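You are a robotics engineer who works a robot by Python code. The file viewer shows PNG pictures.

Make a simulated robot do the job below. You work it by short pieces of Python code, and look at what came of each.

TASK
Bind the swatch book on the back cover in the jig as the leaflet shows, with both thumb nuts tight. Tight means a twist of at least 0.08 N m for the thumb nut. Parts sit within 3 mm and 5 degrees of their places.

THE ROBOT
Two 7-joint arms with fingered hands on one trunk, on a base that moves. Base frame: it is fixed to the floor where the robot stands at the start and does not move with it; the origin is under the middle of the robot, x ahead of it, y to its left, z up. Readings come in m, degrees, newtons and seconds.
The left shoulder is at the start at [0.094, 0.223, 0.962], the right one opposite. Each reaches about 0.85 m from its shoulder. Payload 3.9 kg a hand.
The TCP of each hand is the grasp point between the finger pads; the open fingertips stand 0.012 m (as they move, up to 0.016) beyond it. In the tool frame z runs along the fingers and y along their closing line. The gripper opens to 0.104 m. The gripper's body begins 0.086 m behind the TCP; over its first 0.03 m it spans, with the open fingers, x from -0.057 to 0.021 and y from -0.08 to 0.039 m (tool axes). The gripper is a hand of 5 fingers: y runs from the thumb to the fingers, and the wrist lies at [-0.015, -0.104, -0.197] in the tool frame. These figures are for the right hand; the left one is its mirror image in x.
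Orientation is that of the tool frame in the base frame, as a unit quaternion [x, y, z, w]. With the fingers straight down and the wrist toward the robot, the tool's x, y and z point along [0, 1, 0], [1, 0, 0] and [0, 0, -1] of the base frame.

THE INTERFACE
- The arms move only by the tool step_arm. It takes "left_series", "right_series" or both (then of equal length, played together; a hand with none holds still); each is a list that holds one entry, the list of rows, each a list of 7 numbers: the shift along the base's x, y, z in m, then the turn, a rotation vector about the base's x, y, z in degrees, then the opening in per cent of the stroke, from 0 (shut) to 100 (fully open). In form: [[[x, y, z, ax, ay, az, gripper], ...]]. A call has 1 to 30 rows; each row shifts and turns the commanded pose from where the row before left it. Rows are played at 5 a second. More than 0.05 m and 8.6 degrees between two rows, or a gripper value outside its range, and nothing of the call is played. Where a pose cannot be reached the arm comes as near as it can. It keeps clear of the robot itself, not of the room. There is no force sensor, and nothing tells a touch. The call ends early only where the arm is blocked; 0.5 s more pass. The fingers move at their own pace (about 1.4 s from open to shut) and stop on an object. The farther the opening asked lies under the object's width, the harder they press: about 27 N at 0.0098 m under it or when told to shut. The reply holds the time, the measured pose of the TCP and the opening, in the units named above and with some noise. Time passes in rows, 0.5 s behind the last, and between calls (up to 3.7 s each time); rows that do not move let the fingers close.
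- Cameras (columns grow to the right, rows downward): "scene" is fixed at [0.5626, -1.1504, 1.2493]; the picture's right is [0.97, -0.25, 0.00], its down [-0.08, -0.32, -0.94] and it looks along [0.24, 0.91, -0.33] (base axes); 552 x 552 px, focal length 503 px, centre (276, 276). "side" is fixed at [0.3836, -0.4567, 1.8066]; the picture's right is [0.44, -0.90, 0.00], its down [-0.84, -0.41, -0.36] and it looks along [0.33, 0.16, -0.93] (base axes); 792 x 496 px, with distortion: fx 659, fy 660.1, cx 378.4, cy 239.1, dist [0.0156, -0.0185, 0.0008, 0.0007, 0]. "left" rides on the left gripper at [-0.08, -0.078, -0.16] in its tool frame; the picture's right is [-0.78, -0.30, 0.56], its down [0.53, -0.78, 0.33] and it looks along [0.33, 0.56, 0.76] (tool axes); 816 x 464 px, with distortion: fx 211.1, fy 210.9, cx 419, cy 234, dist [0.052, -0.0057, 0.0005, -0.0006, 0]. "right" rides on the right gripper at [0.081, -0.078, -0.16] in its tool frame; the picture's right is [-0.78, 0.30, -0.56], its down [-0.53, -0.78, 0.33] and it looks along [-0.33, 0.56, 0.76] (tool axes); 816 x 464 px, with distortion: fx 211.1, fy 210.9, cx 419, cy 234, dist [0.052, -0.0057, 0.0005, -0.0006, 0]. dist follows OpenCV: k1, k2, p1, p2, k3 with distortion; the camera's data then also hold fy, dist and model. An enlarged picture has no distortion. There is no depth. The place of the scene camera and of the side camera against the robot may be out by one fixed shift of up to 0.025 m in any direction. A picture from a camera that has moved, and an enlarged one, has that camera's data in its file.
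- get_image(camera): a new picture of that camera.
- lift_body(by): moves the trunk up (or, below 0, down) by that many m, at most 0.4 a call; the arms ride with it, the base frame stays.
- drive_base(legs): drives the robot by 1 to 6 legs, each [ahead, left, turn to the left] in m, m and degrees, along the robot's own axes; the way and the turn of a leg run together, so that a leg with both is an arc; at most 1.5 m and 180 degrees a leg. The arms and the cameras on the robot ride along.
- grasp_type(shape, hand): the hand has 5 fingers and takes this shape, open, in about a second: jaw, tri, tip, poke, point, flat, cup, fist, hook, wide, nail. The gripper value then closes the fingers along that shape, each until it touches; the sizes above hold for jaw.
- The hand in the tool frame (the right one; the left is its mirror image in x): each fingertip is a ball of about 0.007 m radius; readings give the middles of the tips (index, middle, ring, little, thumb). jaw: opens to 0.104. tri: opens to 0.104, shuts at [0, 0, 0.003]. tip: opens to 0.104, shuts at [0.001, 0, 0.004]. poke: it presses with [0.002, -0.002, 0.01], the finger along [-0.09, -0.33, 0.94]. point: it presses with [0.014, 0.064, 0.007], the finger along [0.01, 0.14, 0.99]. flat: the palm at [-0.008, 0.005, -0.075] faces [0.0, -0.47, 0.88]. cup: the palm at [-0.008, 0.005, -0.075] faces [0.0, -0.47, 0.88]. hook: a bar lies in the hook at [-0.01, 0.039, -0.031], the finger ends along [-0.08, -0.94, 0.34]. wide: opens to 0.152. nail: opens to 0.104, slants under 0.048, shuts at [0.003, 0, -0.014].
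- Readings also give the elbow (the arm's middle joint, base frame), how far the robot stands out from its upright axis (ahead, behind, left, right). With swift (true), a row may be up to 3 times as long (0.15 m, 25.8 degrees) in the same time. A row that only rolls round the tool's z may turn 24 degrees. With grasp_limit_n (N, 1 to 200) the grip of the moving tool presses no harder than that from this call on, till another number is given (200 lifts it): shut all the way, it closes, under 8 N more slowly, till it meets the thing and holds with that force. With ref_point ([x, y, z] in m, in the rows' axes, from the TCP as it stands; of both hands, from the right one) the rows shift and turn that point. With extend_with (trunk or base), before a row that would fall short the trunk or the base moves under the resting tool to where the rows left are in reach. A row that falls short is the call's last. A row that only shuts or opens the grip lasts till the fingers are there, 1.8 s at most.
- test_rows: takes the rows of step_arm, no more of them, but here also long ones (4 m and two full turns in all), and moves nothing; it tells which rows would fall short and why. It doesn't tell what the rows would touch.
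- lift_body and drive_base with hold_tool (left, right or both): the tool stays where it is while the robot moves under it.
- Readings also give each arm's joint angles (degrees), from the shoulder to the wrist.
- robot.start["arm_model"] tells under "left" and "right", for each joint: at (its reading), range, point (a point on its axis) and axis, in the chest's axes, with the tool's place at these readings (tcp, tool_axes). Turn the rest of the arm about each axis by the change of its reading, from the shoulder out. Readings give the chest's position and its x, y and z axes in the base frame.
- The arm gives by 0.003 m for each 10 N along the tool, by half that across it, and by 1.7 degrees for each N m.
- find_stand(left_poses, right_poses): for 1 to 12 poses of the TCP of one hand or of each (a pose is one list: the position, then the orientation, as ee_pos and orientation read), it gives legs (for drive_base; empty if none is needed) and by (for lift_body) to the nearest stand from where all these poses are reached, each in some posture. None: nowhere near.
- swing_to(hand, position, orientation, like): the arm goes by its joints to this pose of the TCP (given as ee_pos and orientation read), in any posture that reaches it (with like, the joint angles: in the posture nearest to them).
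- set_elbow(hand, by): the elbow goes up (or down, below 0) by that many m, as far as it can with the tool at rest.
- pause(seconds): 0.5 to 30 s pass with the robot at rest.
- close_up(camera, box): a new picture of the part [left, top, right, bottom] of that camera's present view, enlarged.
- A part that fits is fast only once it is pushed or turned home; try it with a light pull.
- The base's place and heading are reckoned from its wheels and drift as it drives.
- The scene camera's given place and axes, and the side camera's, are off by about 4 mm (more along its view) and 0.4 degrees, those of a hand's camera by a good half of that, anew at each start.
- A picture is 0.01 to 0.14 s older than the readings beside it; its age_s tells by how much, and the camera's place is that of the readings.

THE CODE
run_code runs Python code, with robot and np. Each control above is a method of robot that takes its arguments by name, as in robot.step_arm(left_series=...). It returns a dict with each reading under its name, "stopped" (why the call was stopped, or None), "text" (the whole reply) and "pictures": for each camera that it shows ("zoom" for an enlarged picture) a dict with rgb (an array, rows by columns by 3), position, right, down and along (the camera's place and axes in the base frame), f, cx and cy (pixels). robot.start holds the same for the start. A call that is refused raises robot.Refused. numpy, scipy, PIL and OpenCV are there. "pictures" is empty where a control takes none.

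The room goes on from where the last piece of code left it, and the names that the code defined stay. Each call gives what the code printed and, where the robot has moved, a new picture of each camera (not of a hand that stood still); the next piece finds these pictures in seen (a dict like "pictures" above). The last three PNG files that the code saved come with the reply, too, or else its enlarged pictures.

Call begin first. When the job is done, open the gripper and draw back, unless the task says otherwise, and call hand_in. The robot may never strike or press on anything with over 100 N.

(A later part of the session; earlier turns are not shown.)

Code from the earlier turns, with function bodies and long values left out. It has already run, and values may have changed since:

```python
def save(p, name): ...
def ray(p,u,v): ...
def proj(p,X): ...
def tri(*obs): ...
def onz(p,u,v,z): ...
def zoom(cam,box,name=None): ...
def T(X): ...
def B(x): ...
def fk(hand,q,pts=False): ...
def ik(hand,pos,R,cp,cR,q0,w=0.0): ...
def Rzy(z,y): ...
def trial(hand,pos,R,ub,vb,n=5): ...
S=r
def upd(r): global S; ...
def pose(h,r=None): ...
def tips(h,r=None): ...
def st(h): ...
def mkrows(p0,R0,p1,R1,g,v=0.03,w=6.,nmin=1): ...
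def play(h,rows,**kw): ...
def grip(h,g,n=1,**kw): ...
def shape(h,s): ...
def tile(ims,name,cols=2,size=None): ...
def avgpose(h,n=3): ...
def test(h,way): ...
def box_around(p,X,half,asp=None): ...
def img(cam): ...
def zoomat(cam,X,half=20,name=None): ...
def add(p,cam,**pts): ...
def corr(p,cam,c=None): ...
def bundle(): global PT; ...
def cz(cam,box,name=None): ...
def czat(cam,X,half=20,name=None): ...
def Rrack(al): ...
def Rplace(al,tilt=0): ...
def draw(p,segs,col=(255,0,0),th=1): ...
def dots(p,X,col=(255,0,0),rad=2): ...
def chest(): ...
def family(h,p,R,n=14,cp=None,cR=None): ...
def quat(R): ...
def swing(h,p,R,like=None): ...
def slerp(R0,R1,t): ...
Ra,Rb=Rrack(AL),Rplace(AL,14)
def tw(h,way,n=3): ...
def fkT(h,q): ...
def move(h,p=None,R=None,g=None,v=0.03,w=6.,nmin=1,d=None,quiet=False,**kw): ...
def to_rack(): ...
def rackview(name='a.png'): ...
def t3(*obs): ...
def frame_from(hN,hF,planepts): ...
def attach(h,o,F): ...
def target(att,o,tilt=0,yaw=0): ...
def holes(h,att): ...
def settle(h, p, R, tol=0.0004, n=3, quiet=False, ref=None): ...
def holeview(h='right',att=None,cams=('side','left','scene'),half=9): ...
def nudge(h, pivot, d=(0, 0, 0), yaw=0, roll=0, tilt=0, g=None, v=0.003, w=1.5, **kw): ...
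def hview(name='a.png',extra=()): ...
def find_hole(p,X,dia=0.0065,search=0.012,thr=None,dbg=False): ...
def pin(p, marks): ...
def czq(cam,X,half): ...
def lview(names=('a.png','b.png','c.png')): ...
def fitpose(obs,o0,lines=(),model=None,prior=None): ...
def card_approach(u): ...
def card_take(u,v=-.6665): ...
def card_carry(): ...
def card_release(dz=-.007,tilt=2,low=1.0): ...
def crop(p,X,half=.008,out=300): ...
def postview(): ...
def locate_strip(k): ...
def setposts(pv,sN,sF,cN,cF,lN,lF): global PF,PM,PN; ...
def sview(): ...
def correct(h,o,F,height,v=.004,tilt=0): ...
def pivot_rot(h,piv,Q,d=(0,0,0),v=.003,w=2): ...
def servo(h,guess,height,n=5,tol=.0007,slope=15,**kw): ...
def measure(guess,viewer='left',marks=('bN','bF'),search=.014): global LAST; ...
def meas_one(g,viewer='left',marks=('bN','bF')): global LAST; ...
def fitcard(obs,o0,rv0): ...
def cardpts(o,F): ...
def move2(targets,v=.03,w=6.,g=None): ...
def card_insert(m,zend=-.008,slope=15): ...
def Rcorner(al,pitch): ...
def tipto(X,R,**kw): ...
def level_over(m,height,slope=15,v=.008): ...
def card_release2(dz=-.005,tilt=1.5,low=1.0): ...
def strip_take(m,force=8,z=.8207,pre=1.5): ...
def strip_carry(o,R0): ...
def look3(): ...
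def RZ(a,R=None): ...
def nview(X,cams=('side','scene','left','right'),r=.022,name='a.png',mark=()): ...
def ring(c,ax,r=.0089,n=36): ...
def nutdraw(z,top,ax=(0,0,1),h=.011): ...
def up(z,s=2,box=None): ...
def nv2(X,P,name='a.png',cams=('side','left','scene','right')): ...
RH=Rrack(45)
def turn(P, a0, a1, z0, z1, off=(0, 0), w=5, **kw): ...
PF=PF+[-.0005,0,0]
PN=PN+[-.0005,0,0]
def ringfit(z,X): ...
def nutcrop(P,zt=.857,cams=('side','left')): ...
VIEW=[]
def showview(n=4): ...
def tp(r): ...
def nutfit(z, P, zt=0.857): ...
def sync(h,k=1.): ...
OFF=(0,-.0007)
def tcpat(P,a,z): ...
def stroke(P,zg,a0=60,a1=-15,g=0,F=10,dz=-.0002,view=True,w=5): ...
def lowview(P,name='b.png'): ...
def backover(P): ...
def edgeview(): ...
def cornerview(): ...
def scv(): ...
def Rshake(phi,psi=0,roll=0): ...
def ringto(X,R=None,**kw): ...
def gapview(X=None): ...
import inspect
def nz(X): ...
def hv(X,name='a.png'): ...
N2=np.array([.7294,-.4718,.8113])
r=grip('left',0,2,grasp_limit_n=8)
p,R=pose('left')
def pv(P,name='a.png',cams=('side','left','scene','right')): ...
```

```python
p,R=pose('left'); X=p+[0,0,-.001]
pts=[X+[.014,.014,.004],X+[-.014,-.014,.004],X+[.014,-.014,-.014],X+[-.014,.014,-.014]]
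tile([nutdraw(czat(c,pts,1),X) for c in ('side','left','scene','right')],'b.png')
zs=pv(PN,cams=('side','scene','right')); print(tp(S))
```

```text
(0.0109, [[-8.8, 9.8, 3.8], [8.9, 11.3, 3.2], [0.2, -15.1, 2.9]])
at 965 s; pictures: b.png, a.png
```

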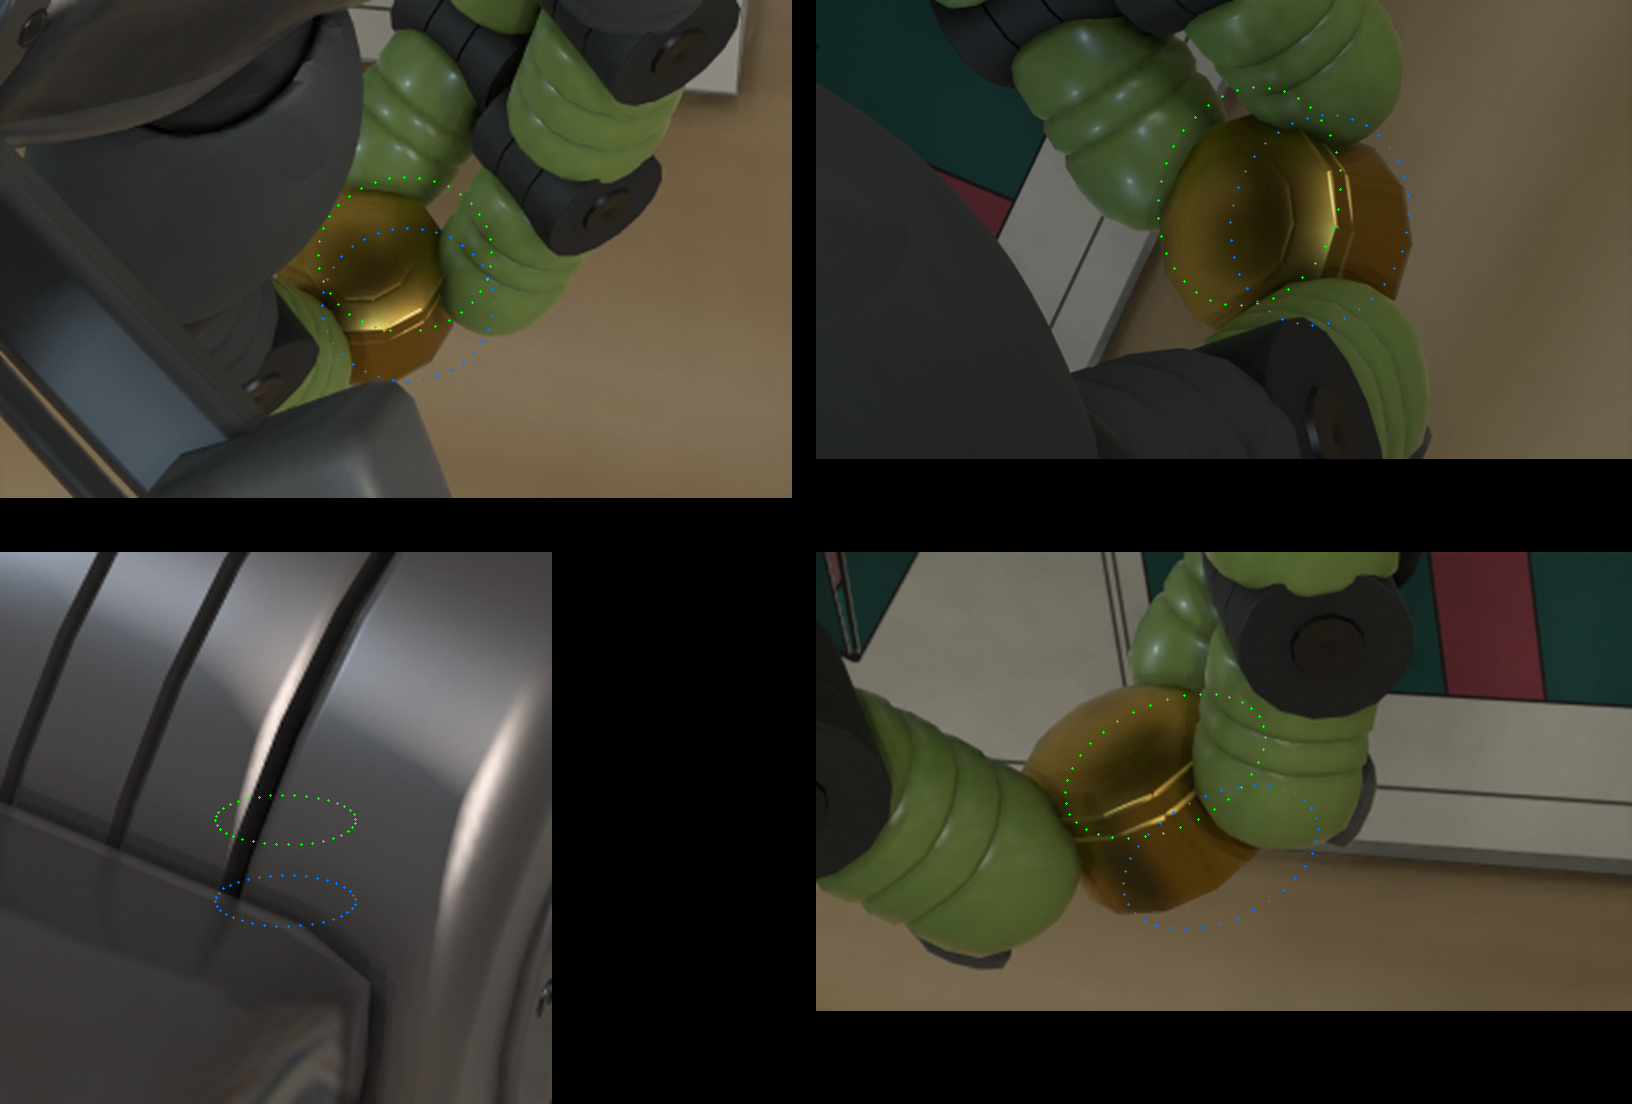

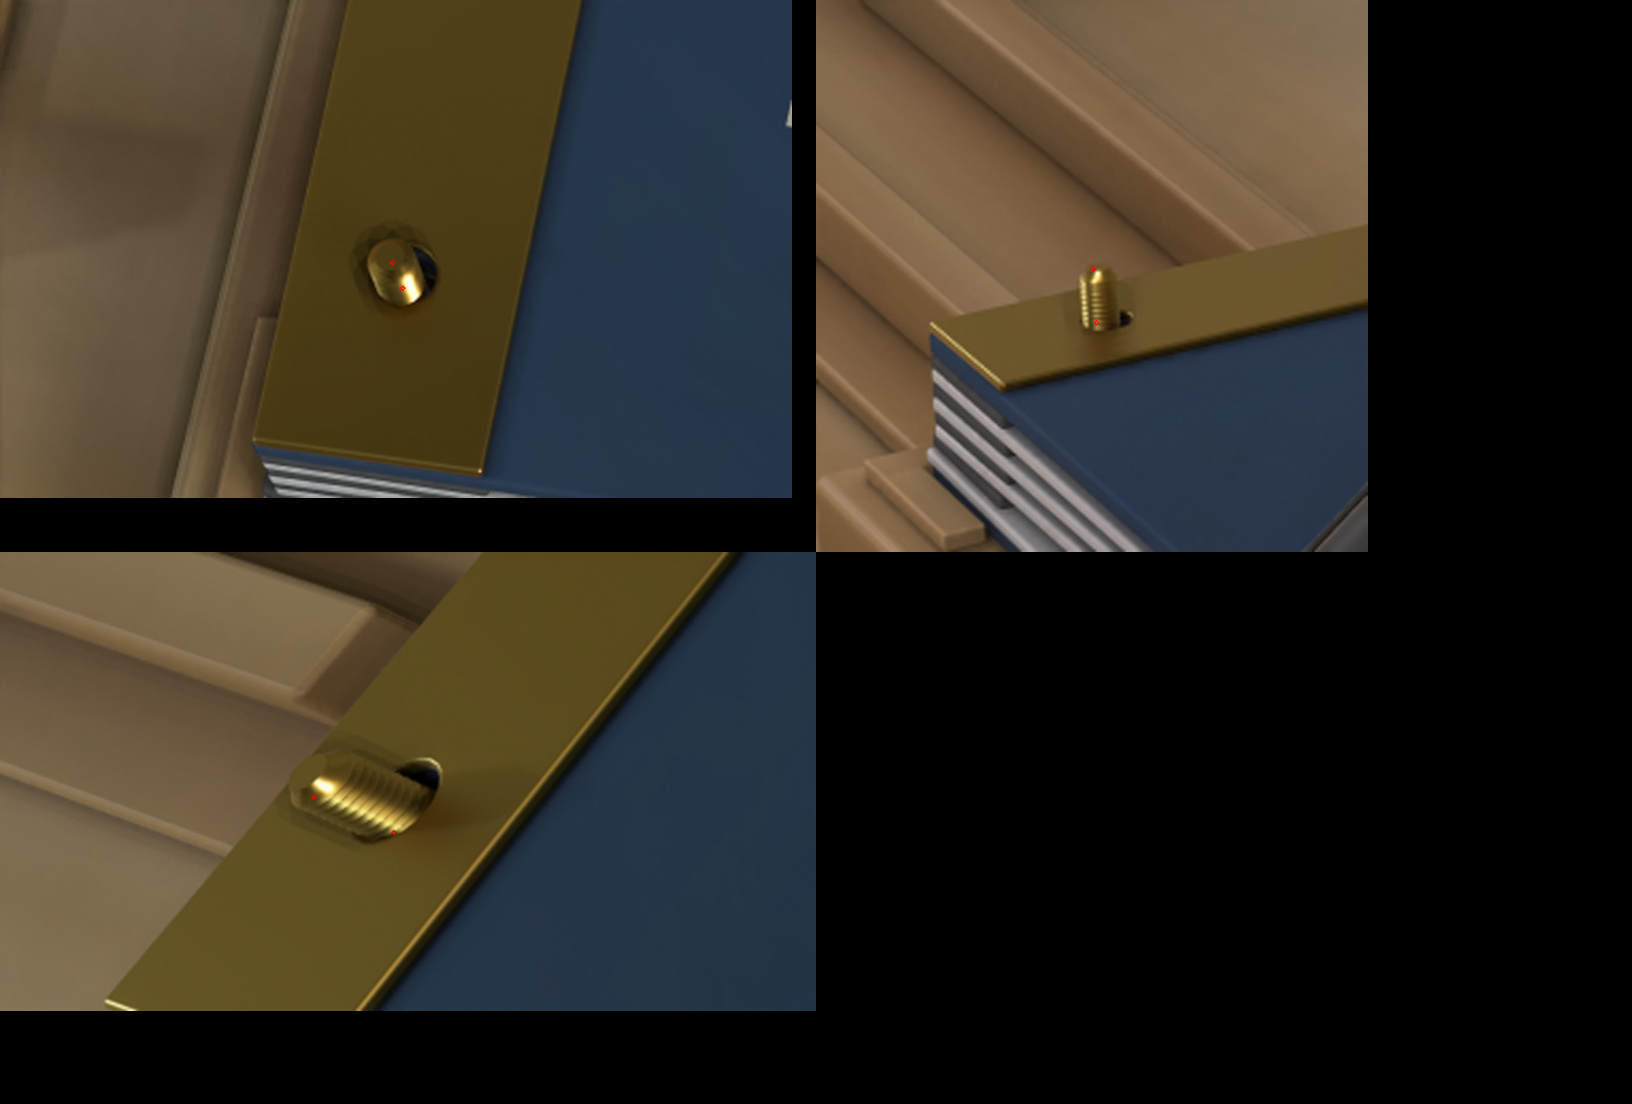

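```python
PN=np.array([.5566,-.3480,.851])
move('right',[.62,-.62,.875],Ra,v=.04)
move('left',[.58,-.36,.895],RZ(45),v=.04)
off=RZ(45)@np.array([0,-.002,0]); print(off)
move('left',np.array([PN[0],PN[1],.871])-off,RZ(45),v=.015)
p,R=pose('left'); X=p+R@np.array([0,-.002,.001]); print(X,tp(S))
zs=nv2(X,PN)
```

```text
right at [ 0.6209 -0.6205  0.8754] err mm [ 0.9 -0.5  0.4] deg [-0.1 -0.   0.1] open 0.1039 q [  82.   72.  -60.   94.  -48.   40. -159.]
left at [ 0.5796 -0.3593  0.896 ] err mm [-0.4  0.7  1. ] deg [ 0.1 -0.2  0.3] open 0.0109 q [127.  28. -92.  98.  91. -61.  30.]
[-0.0014  0.0014  0.    ]
left at [ 0.5568 -0.3501  0.8709] err mm [-1.2 -0.7 -0.1] deg [ 0.2 -0.2  0.3] open 0.0109 q [126.  31. -94. 106.  87. -60.  34.]
[ 0.5554 -0.3487  0.8699] (0.0109, [[-8.8, 9.8, 3.8], [8.9, 11.3, 3.2], [-1.3, -14.7, 3.4]])
at 969 s; pictures: scene, right, left, side, a.png
```

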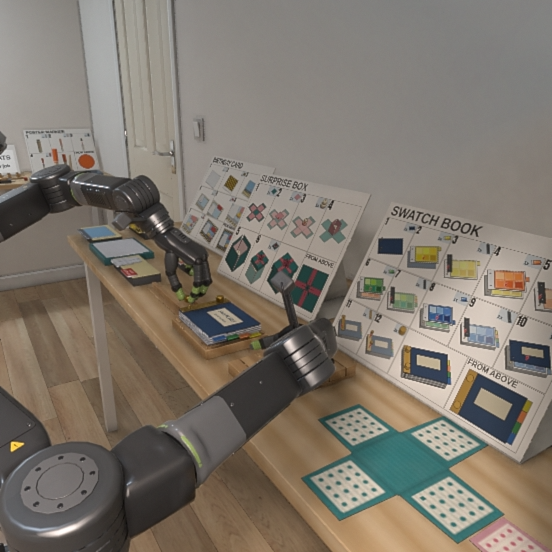

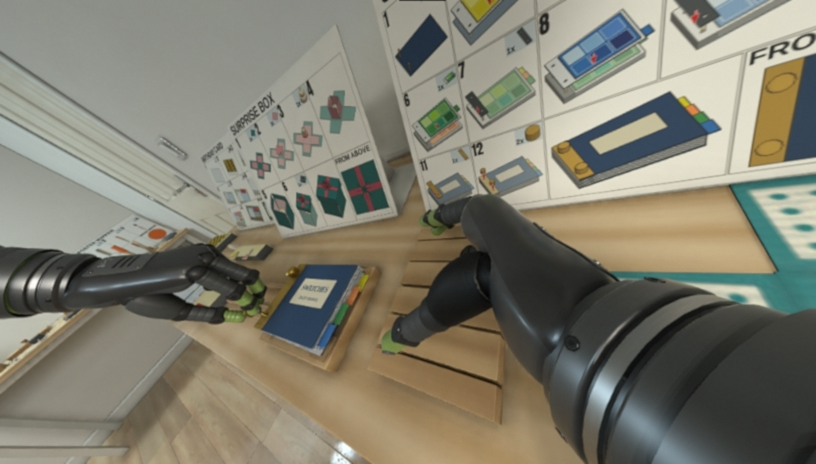

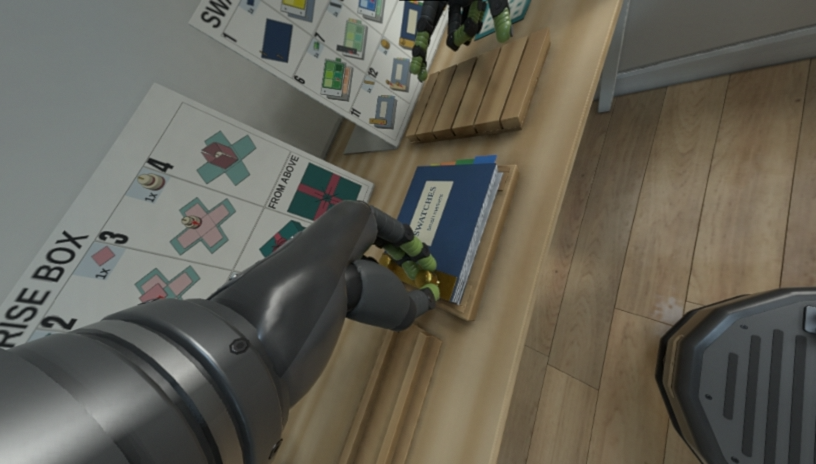

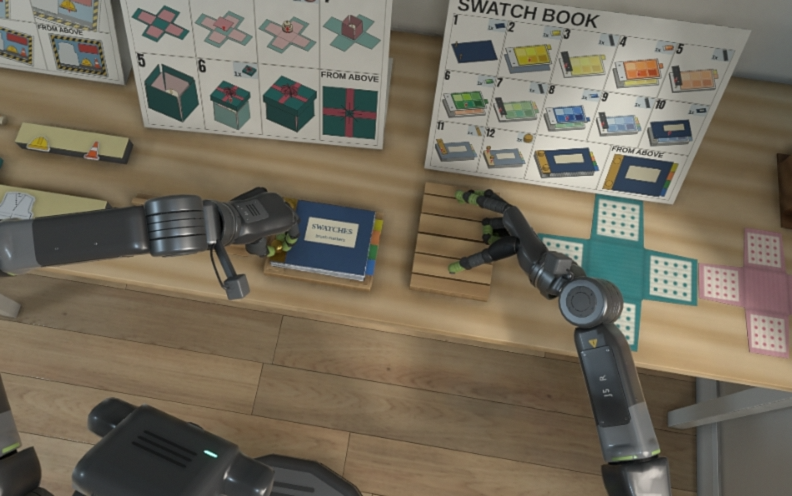

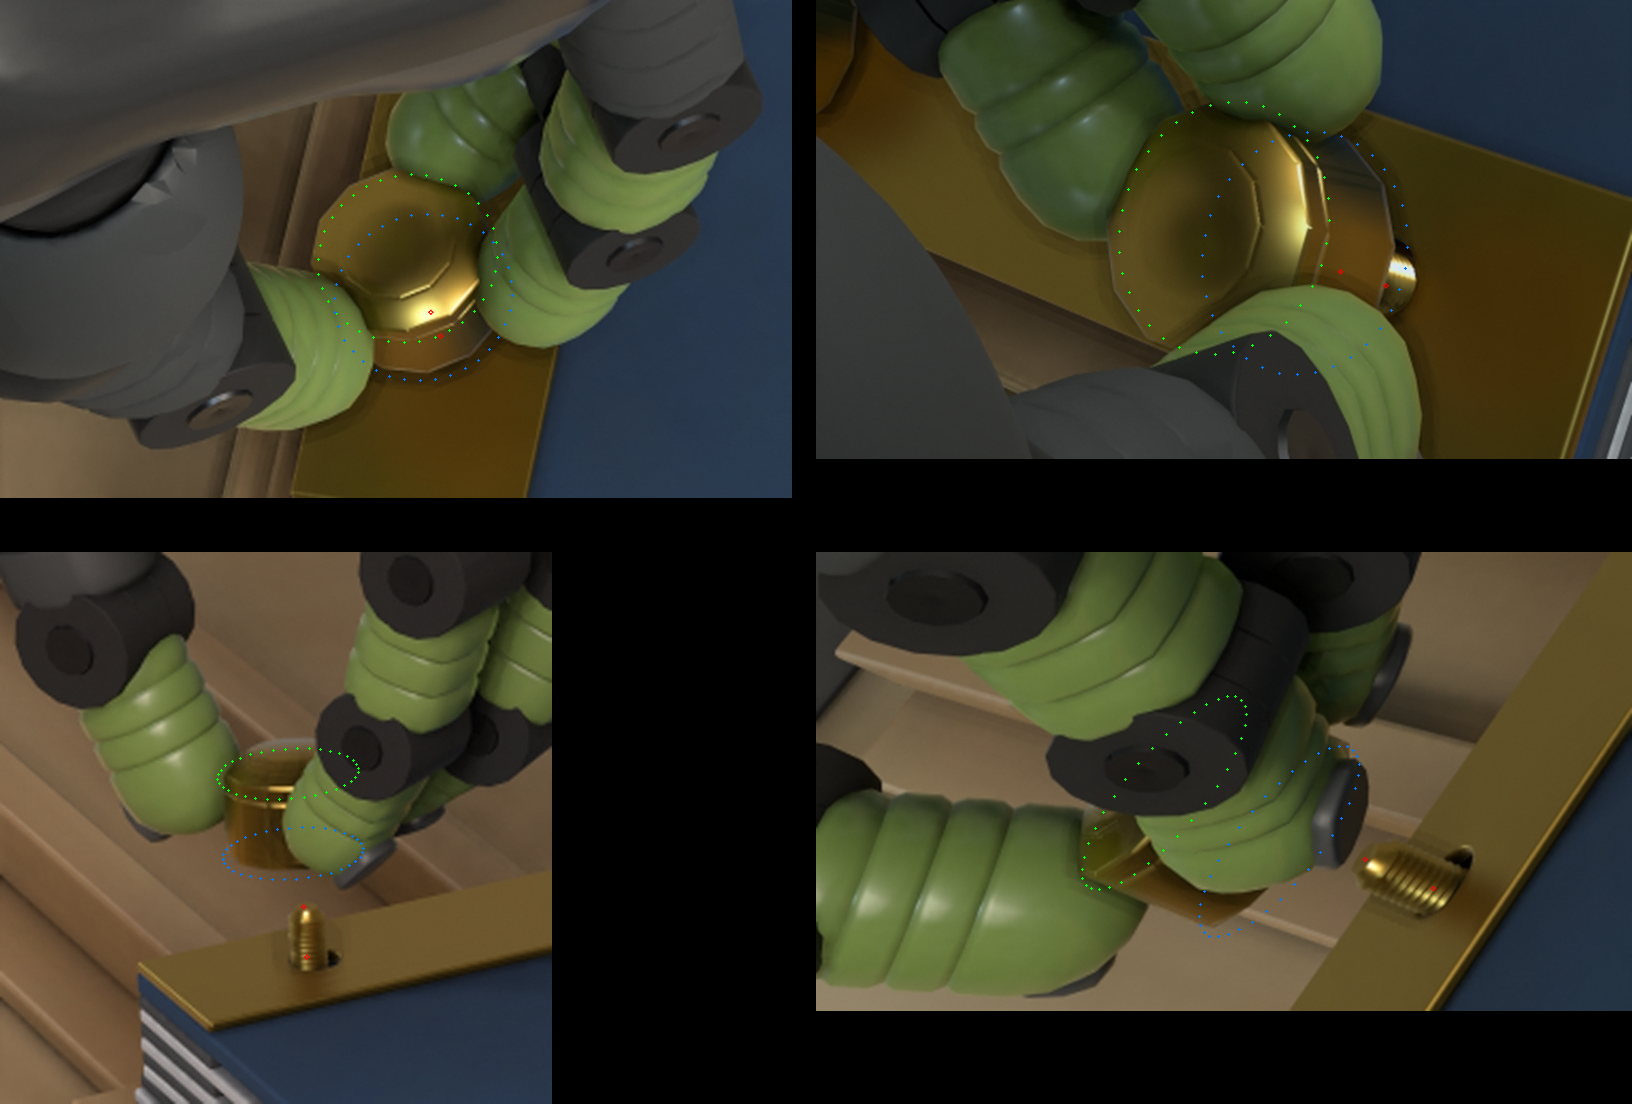

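```python
move('left',d=[0.0003,0,-.0065],v=.005)
p,R=pose('left'); X=p+R@np.array([0.0003,-.002,.0005]); print(X,tp(S))
zs=nv2(X,PN)
```

```text
left at [ 0.5578 -0.3481  0.8647] err mm [-0.5  1.3  0.2] deg [ 0.2 -0.2  0.3] open 0.0113 q [126.  32. -95. 106.  87. -59.  34.]
[ 0.5566 -0.3465  0.8642] (0.0113, [[-8.5, 9.6, 4.1], [8.9, 11.3, 3.2], [-0.1, -15.4, 2.4]])
at 970 s; pictures: scene, left, side, a.png
```

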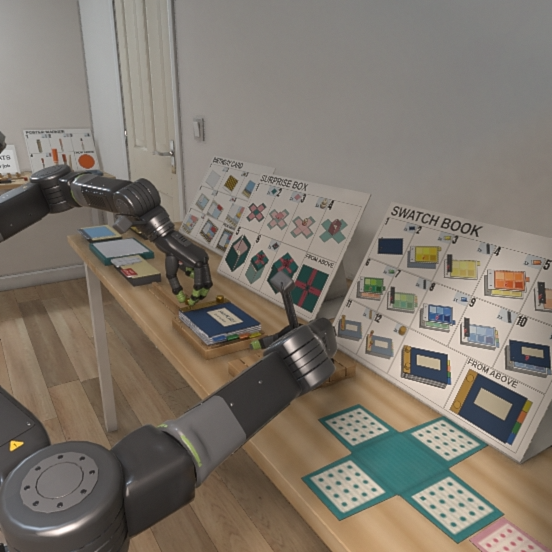

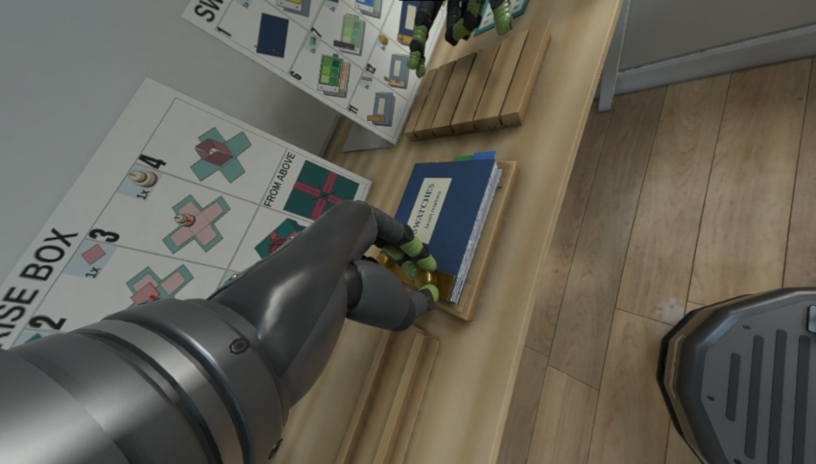

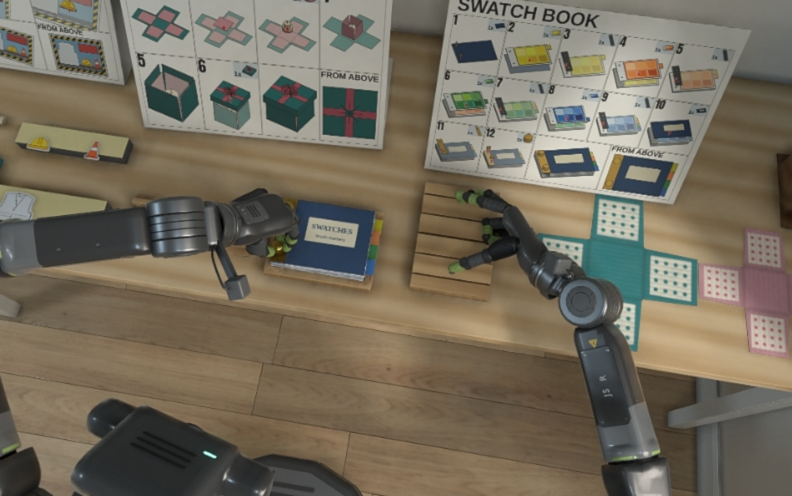

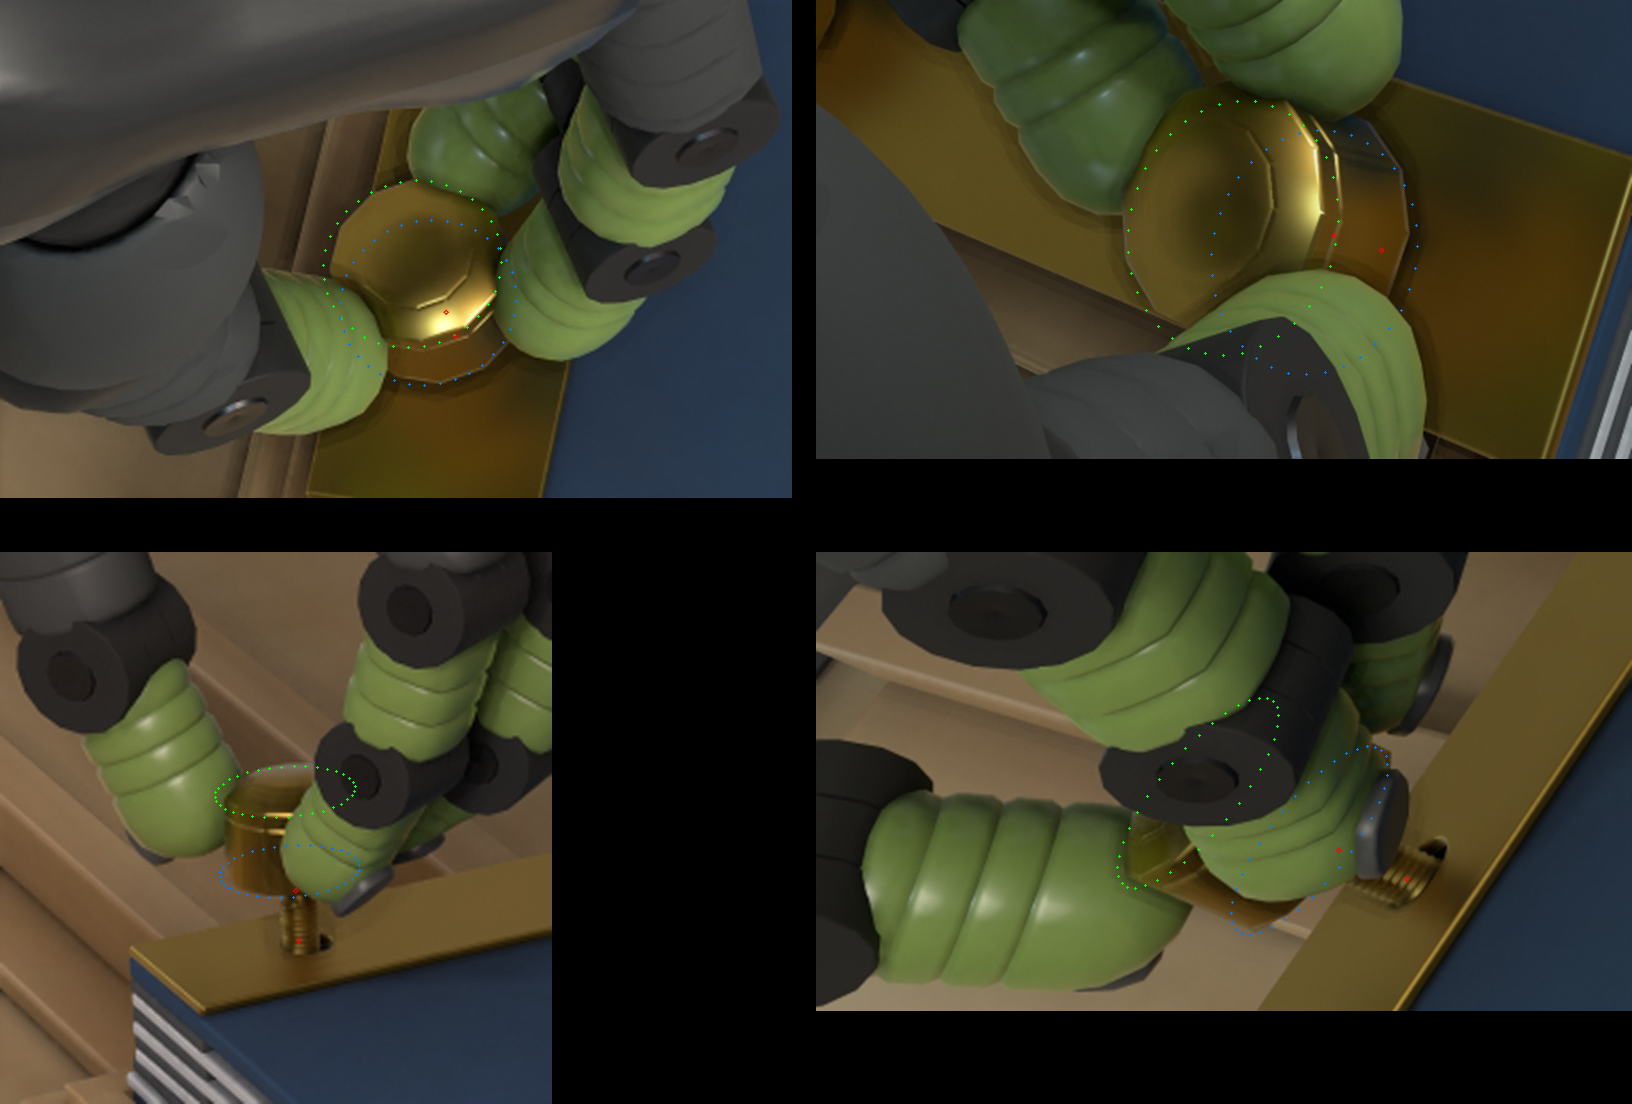

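```python
move('left',d=[0.0001,-.0005,-.0035],v=.004)
move('left',d=[0,0,-.0030],v=.003)
p,R=pose('left'); X=p+R@np.array([0.0003,-.0015,.0005]); print(X,tp(S))
zs=nv2(np.array([PN[0],PN[1],.859]),PN)
```

```text
left at [ 0.5574 -0.3501  0.8602] err mm [-1.  -0.2 -0.8] deg [ 0.2 -0.2  0.3] open 0.0113 q [125.  31. -95. 106.  86. -58.  35.]
left at [ 0.5567 -0.3501  0.8588] err mm [-1.7 -0.1  0.8] deg [ 0.2 -0.2  0.3] open 0.0119 q [125.  31. -95. 106.  86. -58.  35.]
[ 0.5558 -0.3488  0.8583] (0.0119, [[-8.8, 9.5, 3.1], [8.9, 11.3, 3.2], [-1.2, -14.8, 1.9]])
at 971 s; pictures: scene, left, side, a.png
```

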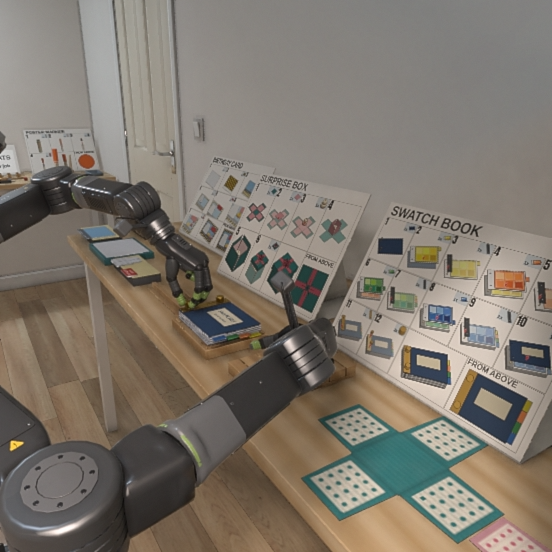

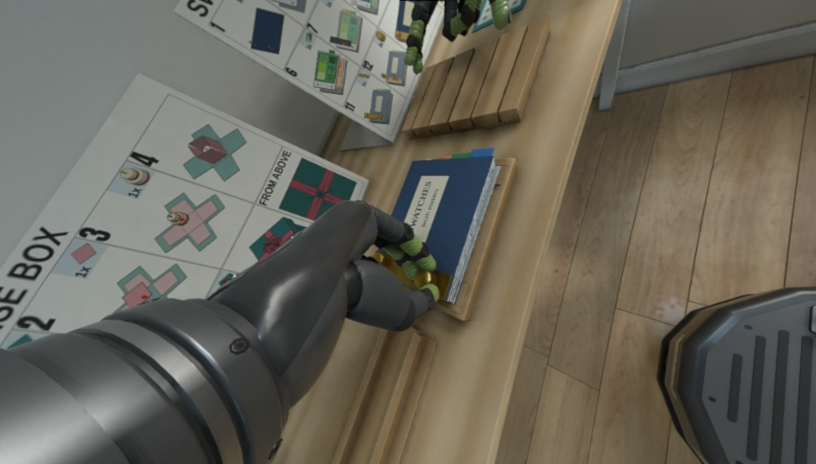

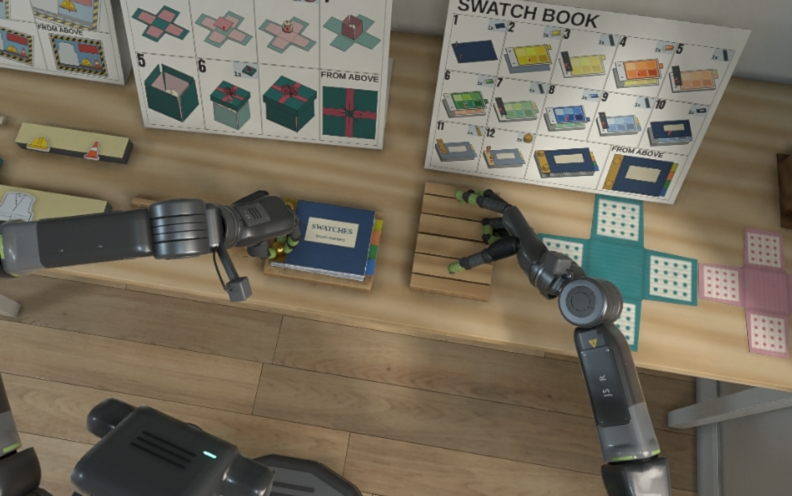

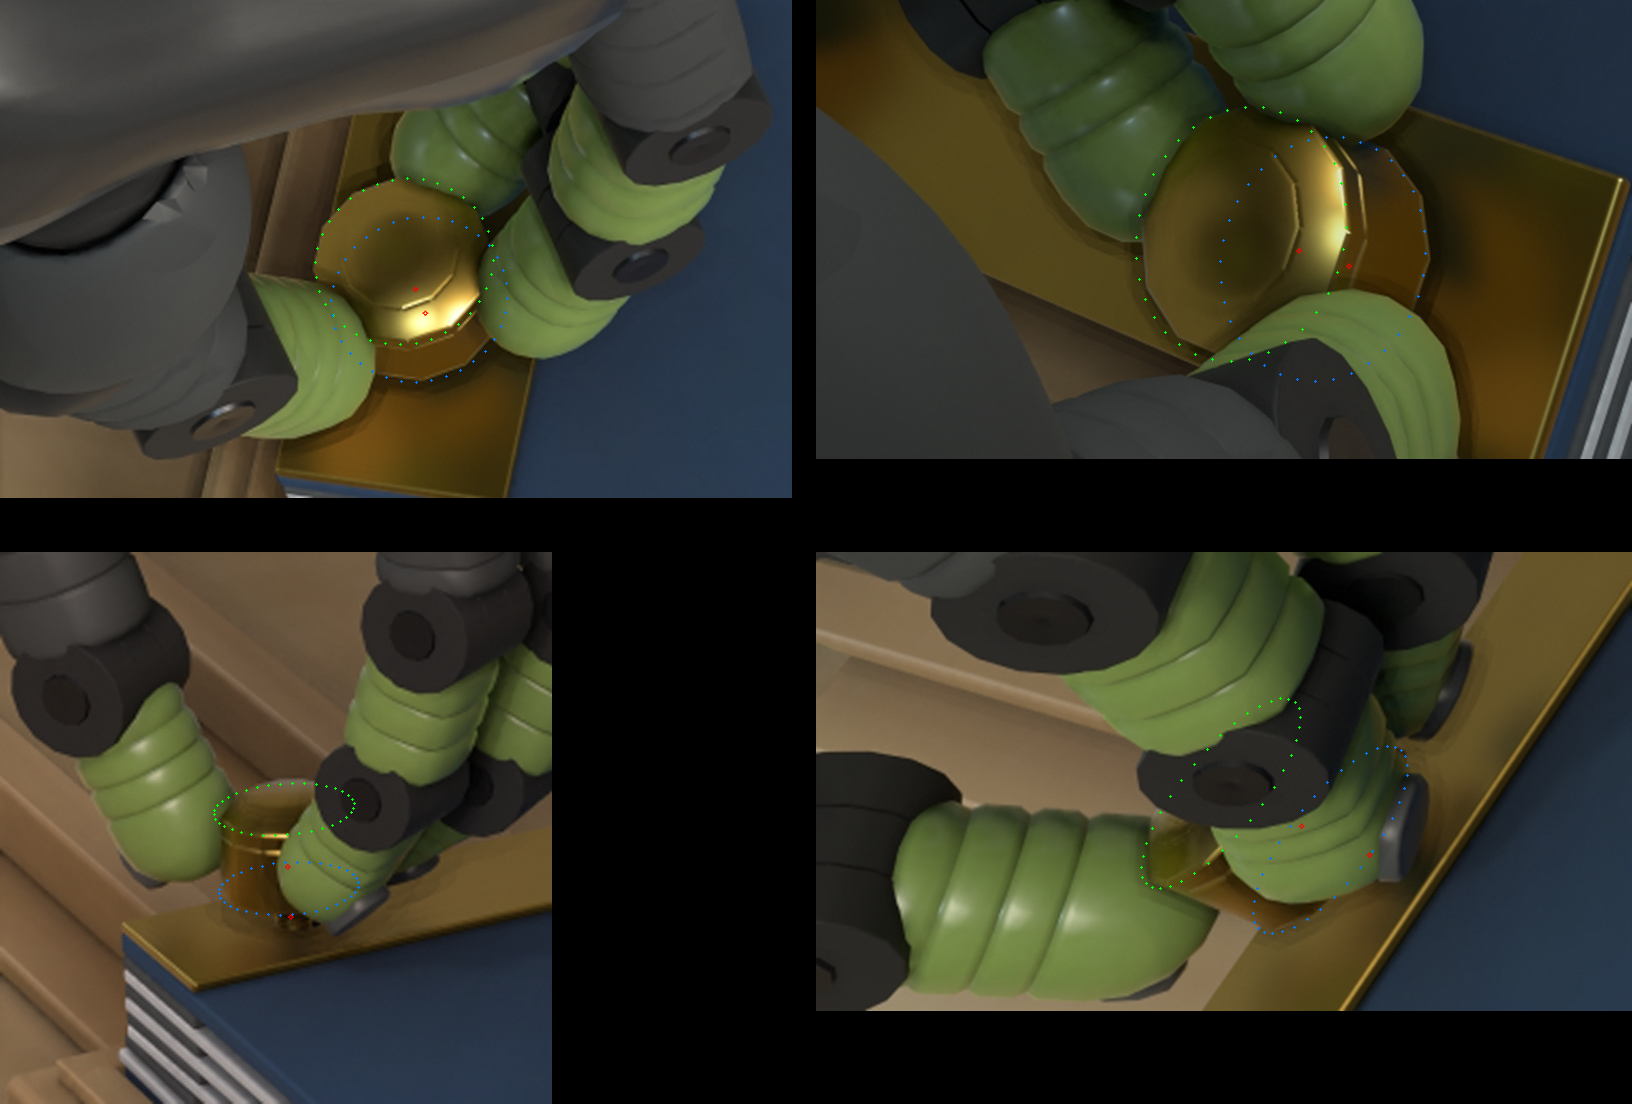

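```python
turn(PN,45,-15,.8577,.8572,off=(-.0002,-.0022),w=4)
zs=nv2(np.array([PN[0],PN[1],.8588]),PN); print(tp(S))
```

```text
yaw -15 err [ 0.1 -0.8  1.2] [0.  0.1 0.2] open 0.0116 tips [[-9.0, 8.6, 3.7], [9.4, 9.9, 4.0], [-1.2, -14.8, 1.9]] q [112.  25. -80.  81. 120. -77. -48.]
(0.0116, [[-9.0, 8.6, 3.7], [9.4, 9.9, 4.0], [-1.2, -14.8, 1.9]])
at 974 s; pictures: scene, left, side, a.png
```

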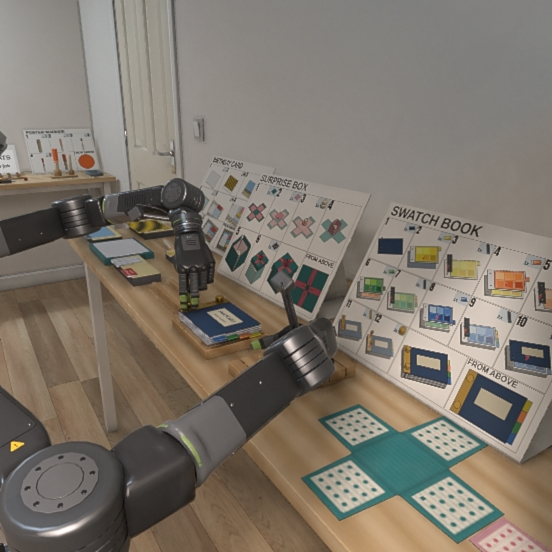

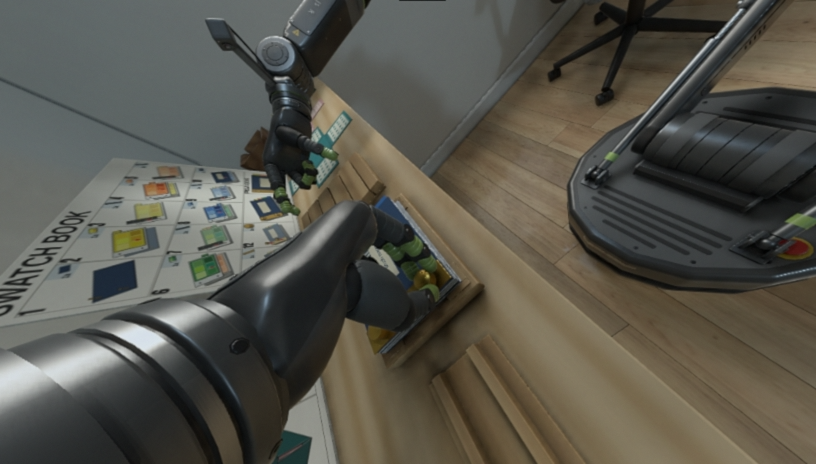

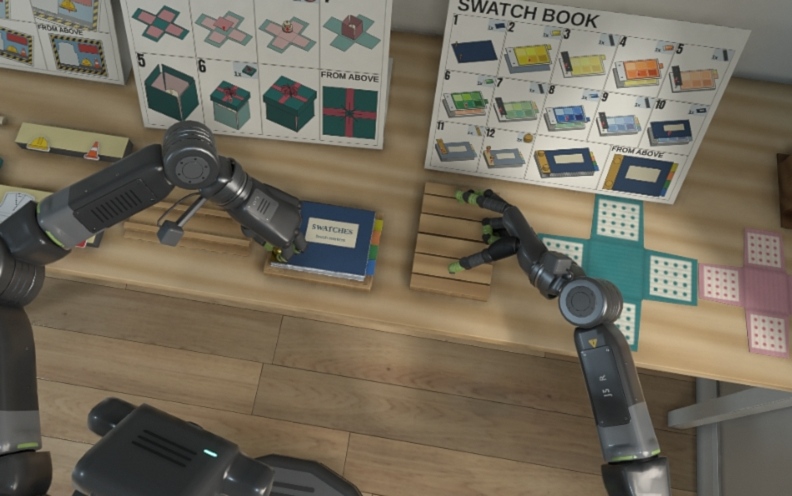

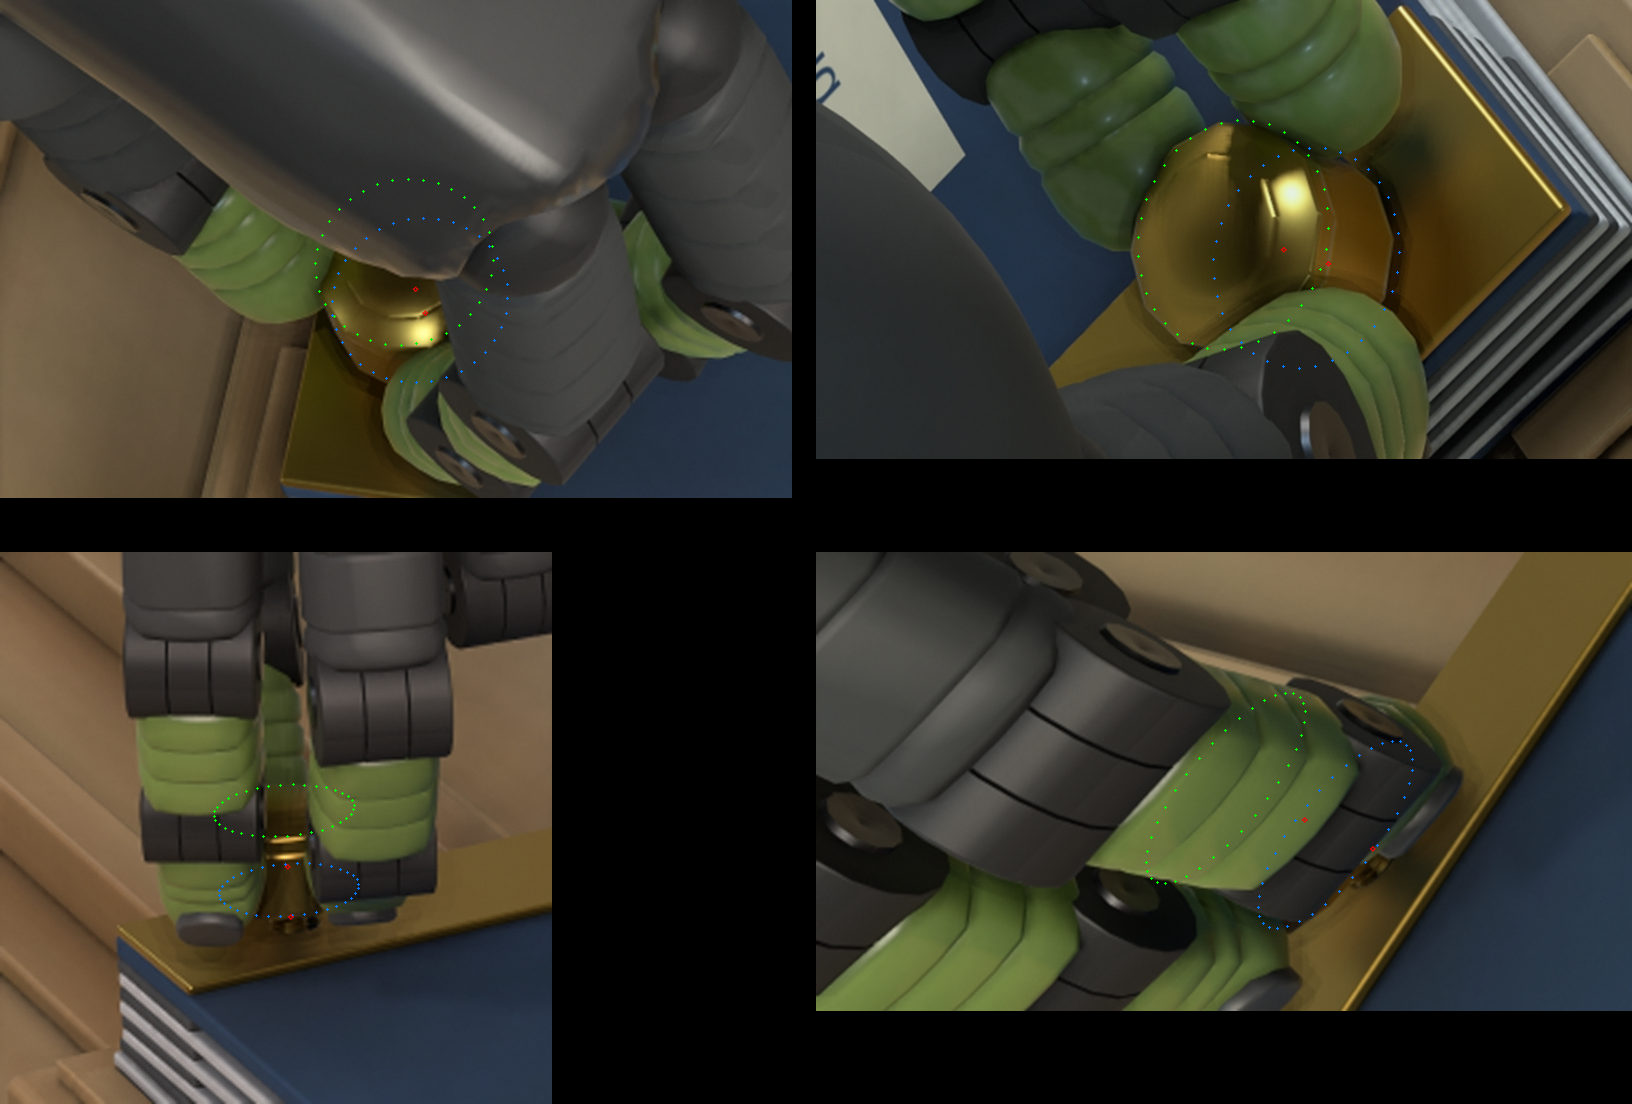

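```python
grip('left',26,1)
move('left',d=[0,0,.012],v=.006,quiet=True)
turn(PN,-15,0,.869,.885,off=OFF,w=8)
zs=nv2(np.array([PN[0],PN[1],.8588]),PN)
VIEW.append(nutcrop(PN)); print('PHASE',nutfit(VIEW[-1][0],PN,.8588),nutfit(VIEW[-1][1],PN,.8588))
```

```text
yaw 0 err [-0.5 -0.6 -0.2] [ 0.1  0.2 -0.1] open 0.0274 tips [[-8.8, 20.8, 3.6], [8.1, 20.2, 3.1], [0.0, -21.6, 3.0]] q [117.  28. -82.  87. 117. -70. -31.]
PHASE (8.06, np.float64(1.0), [2, 10]) (8.05, np.float64(2.0), [-1, -15])
at 978 s; pictures: scene, left, side, a.png
```

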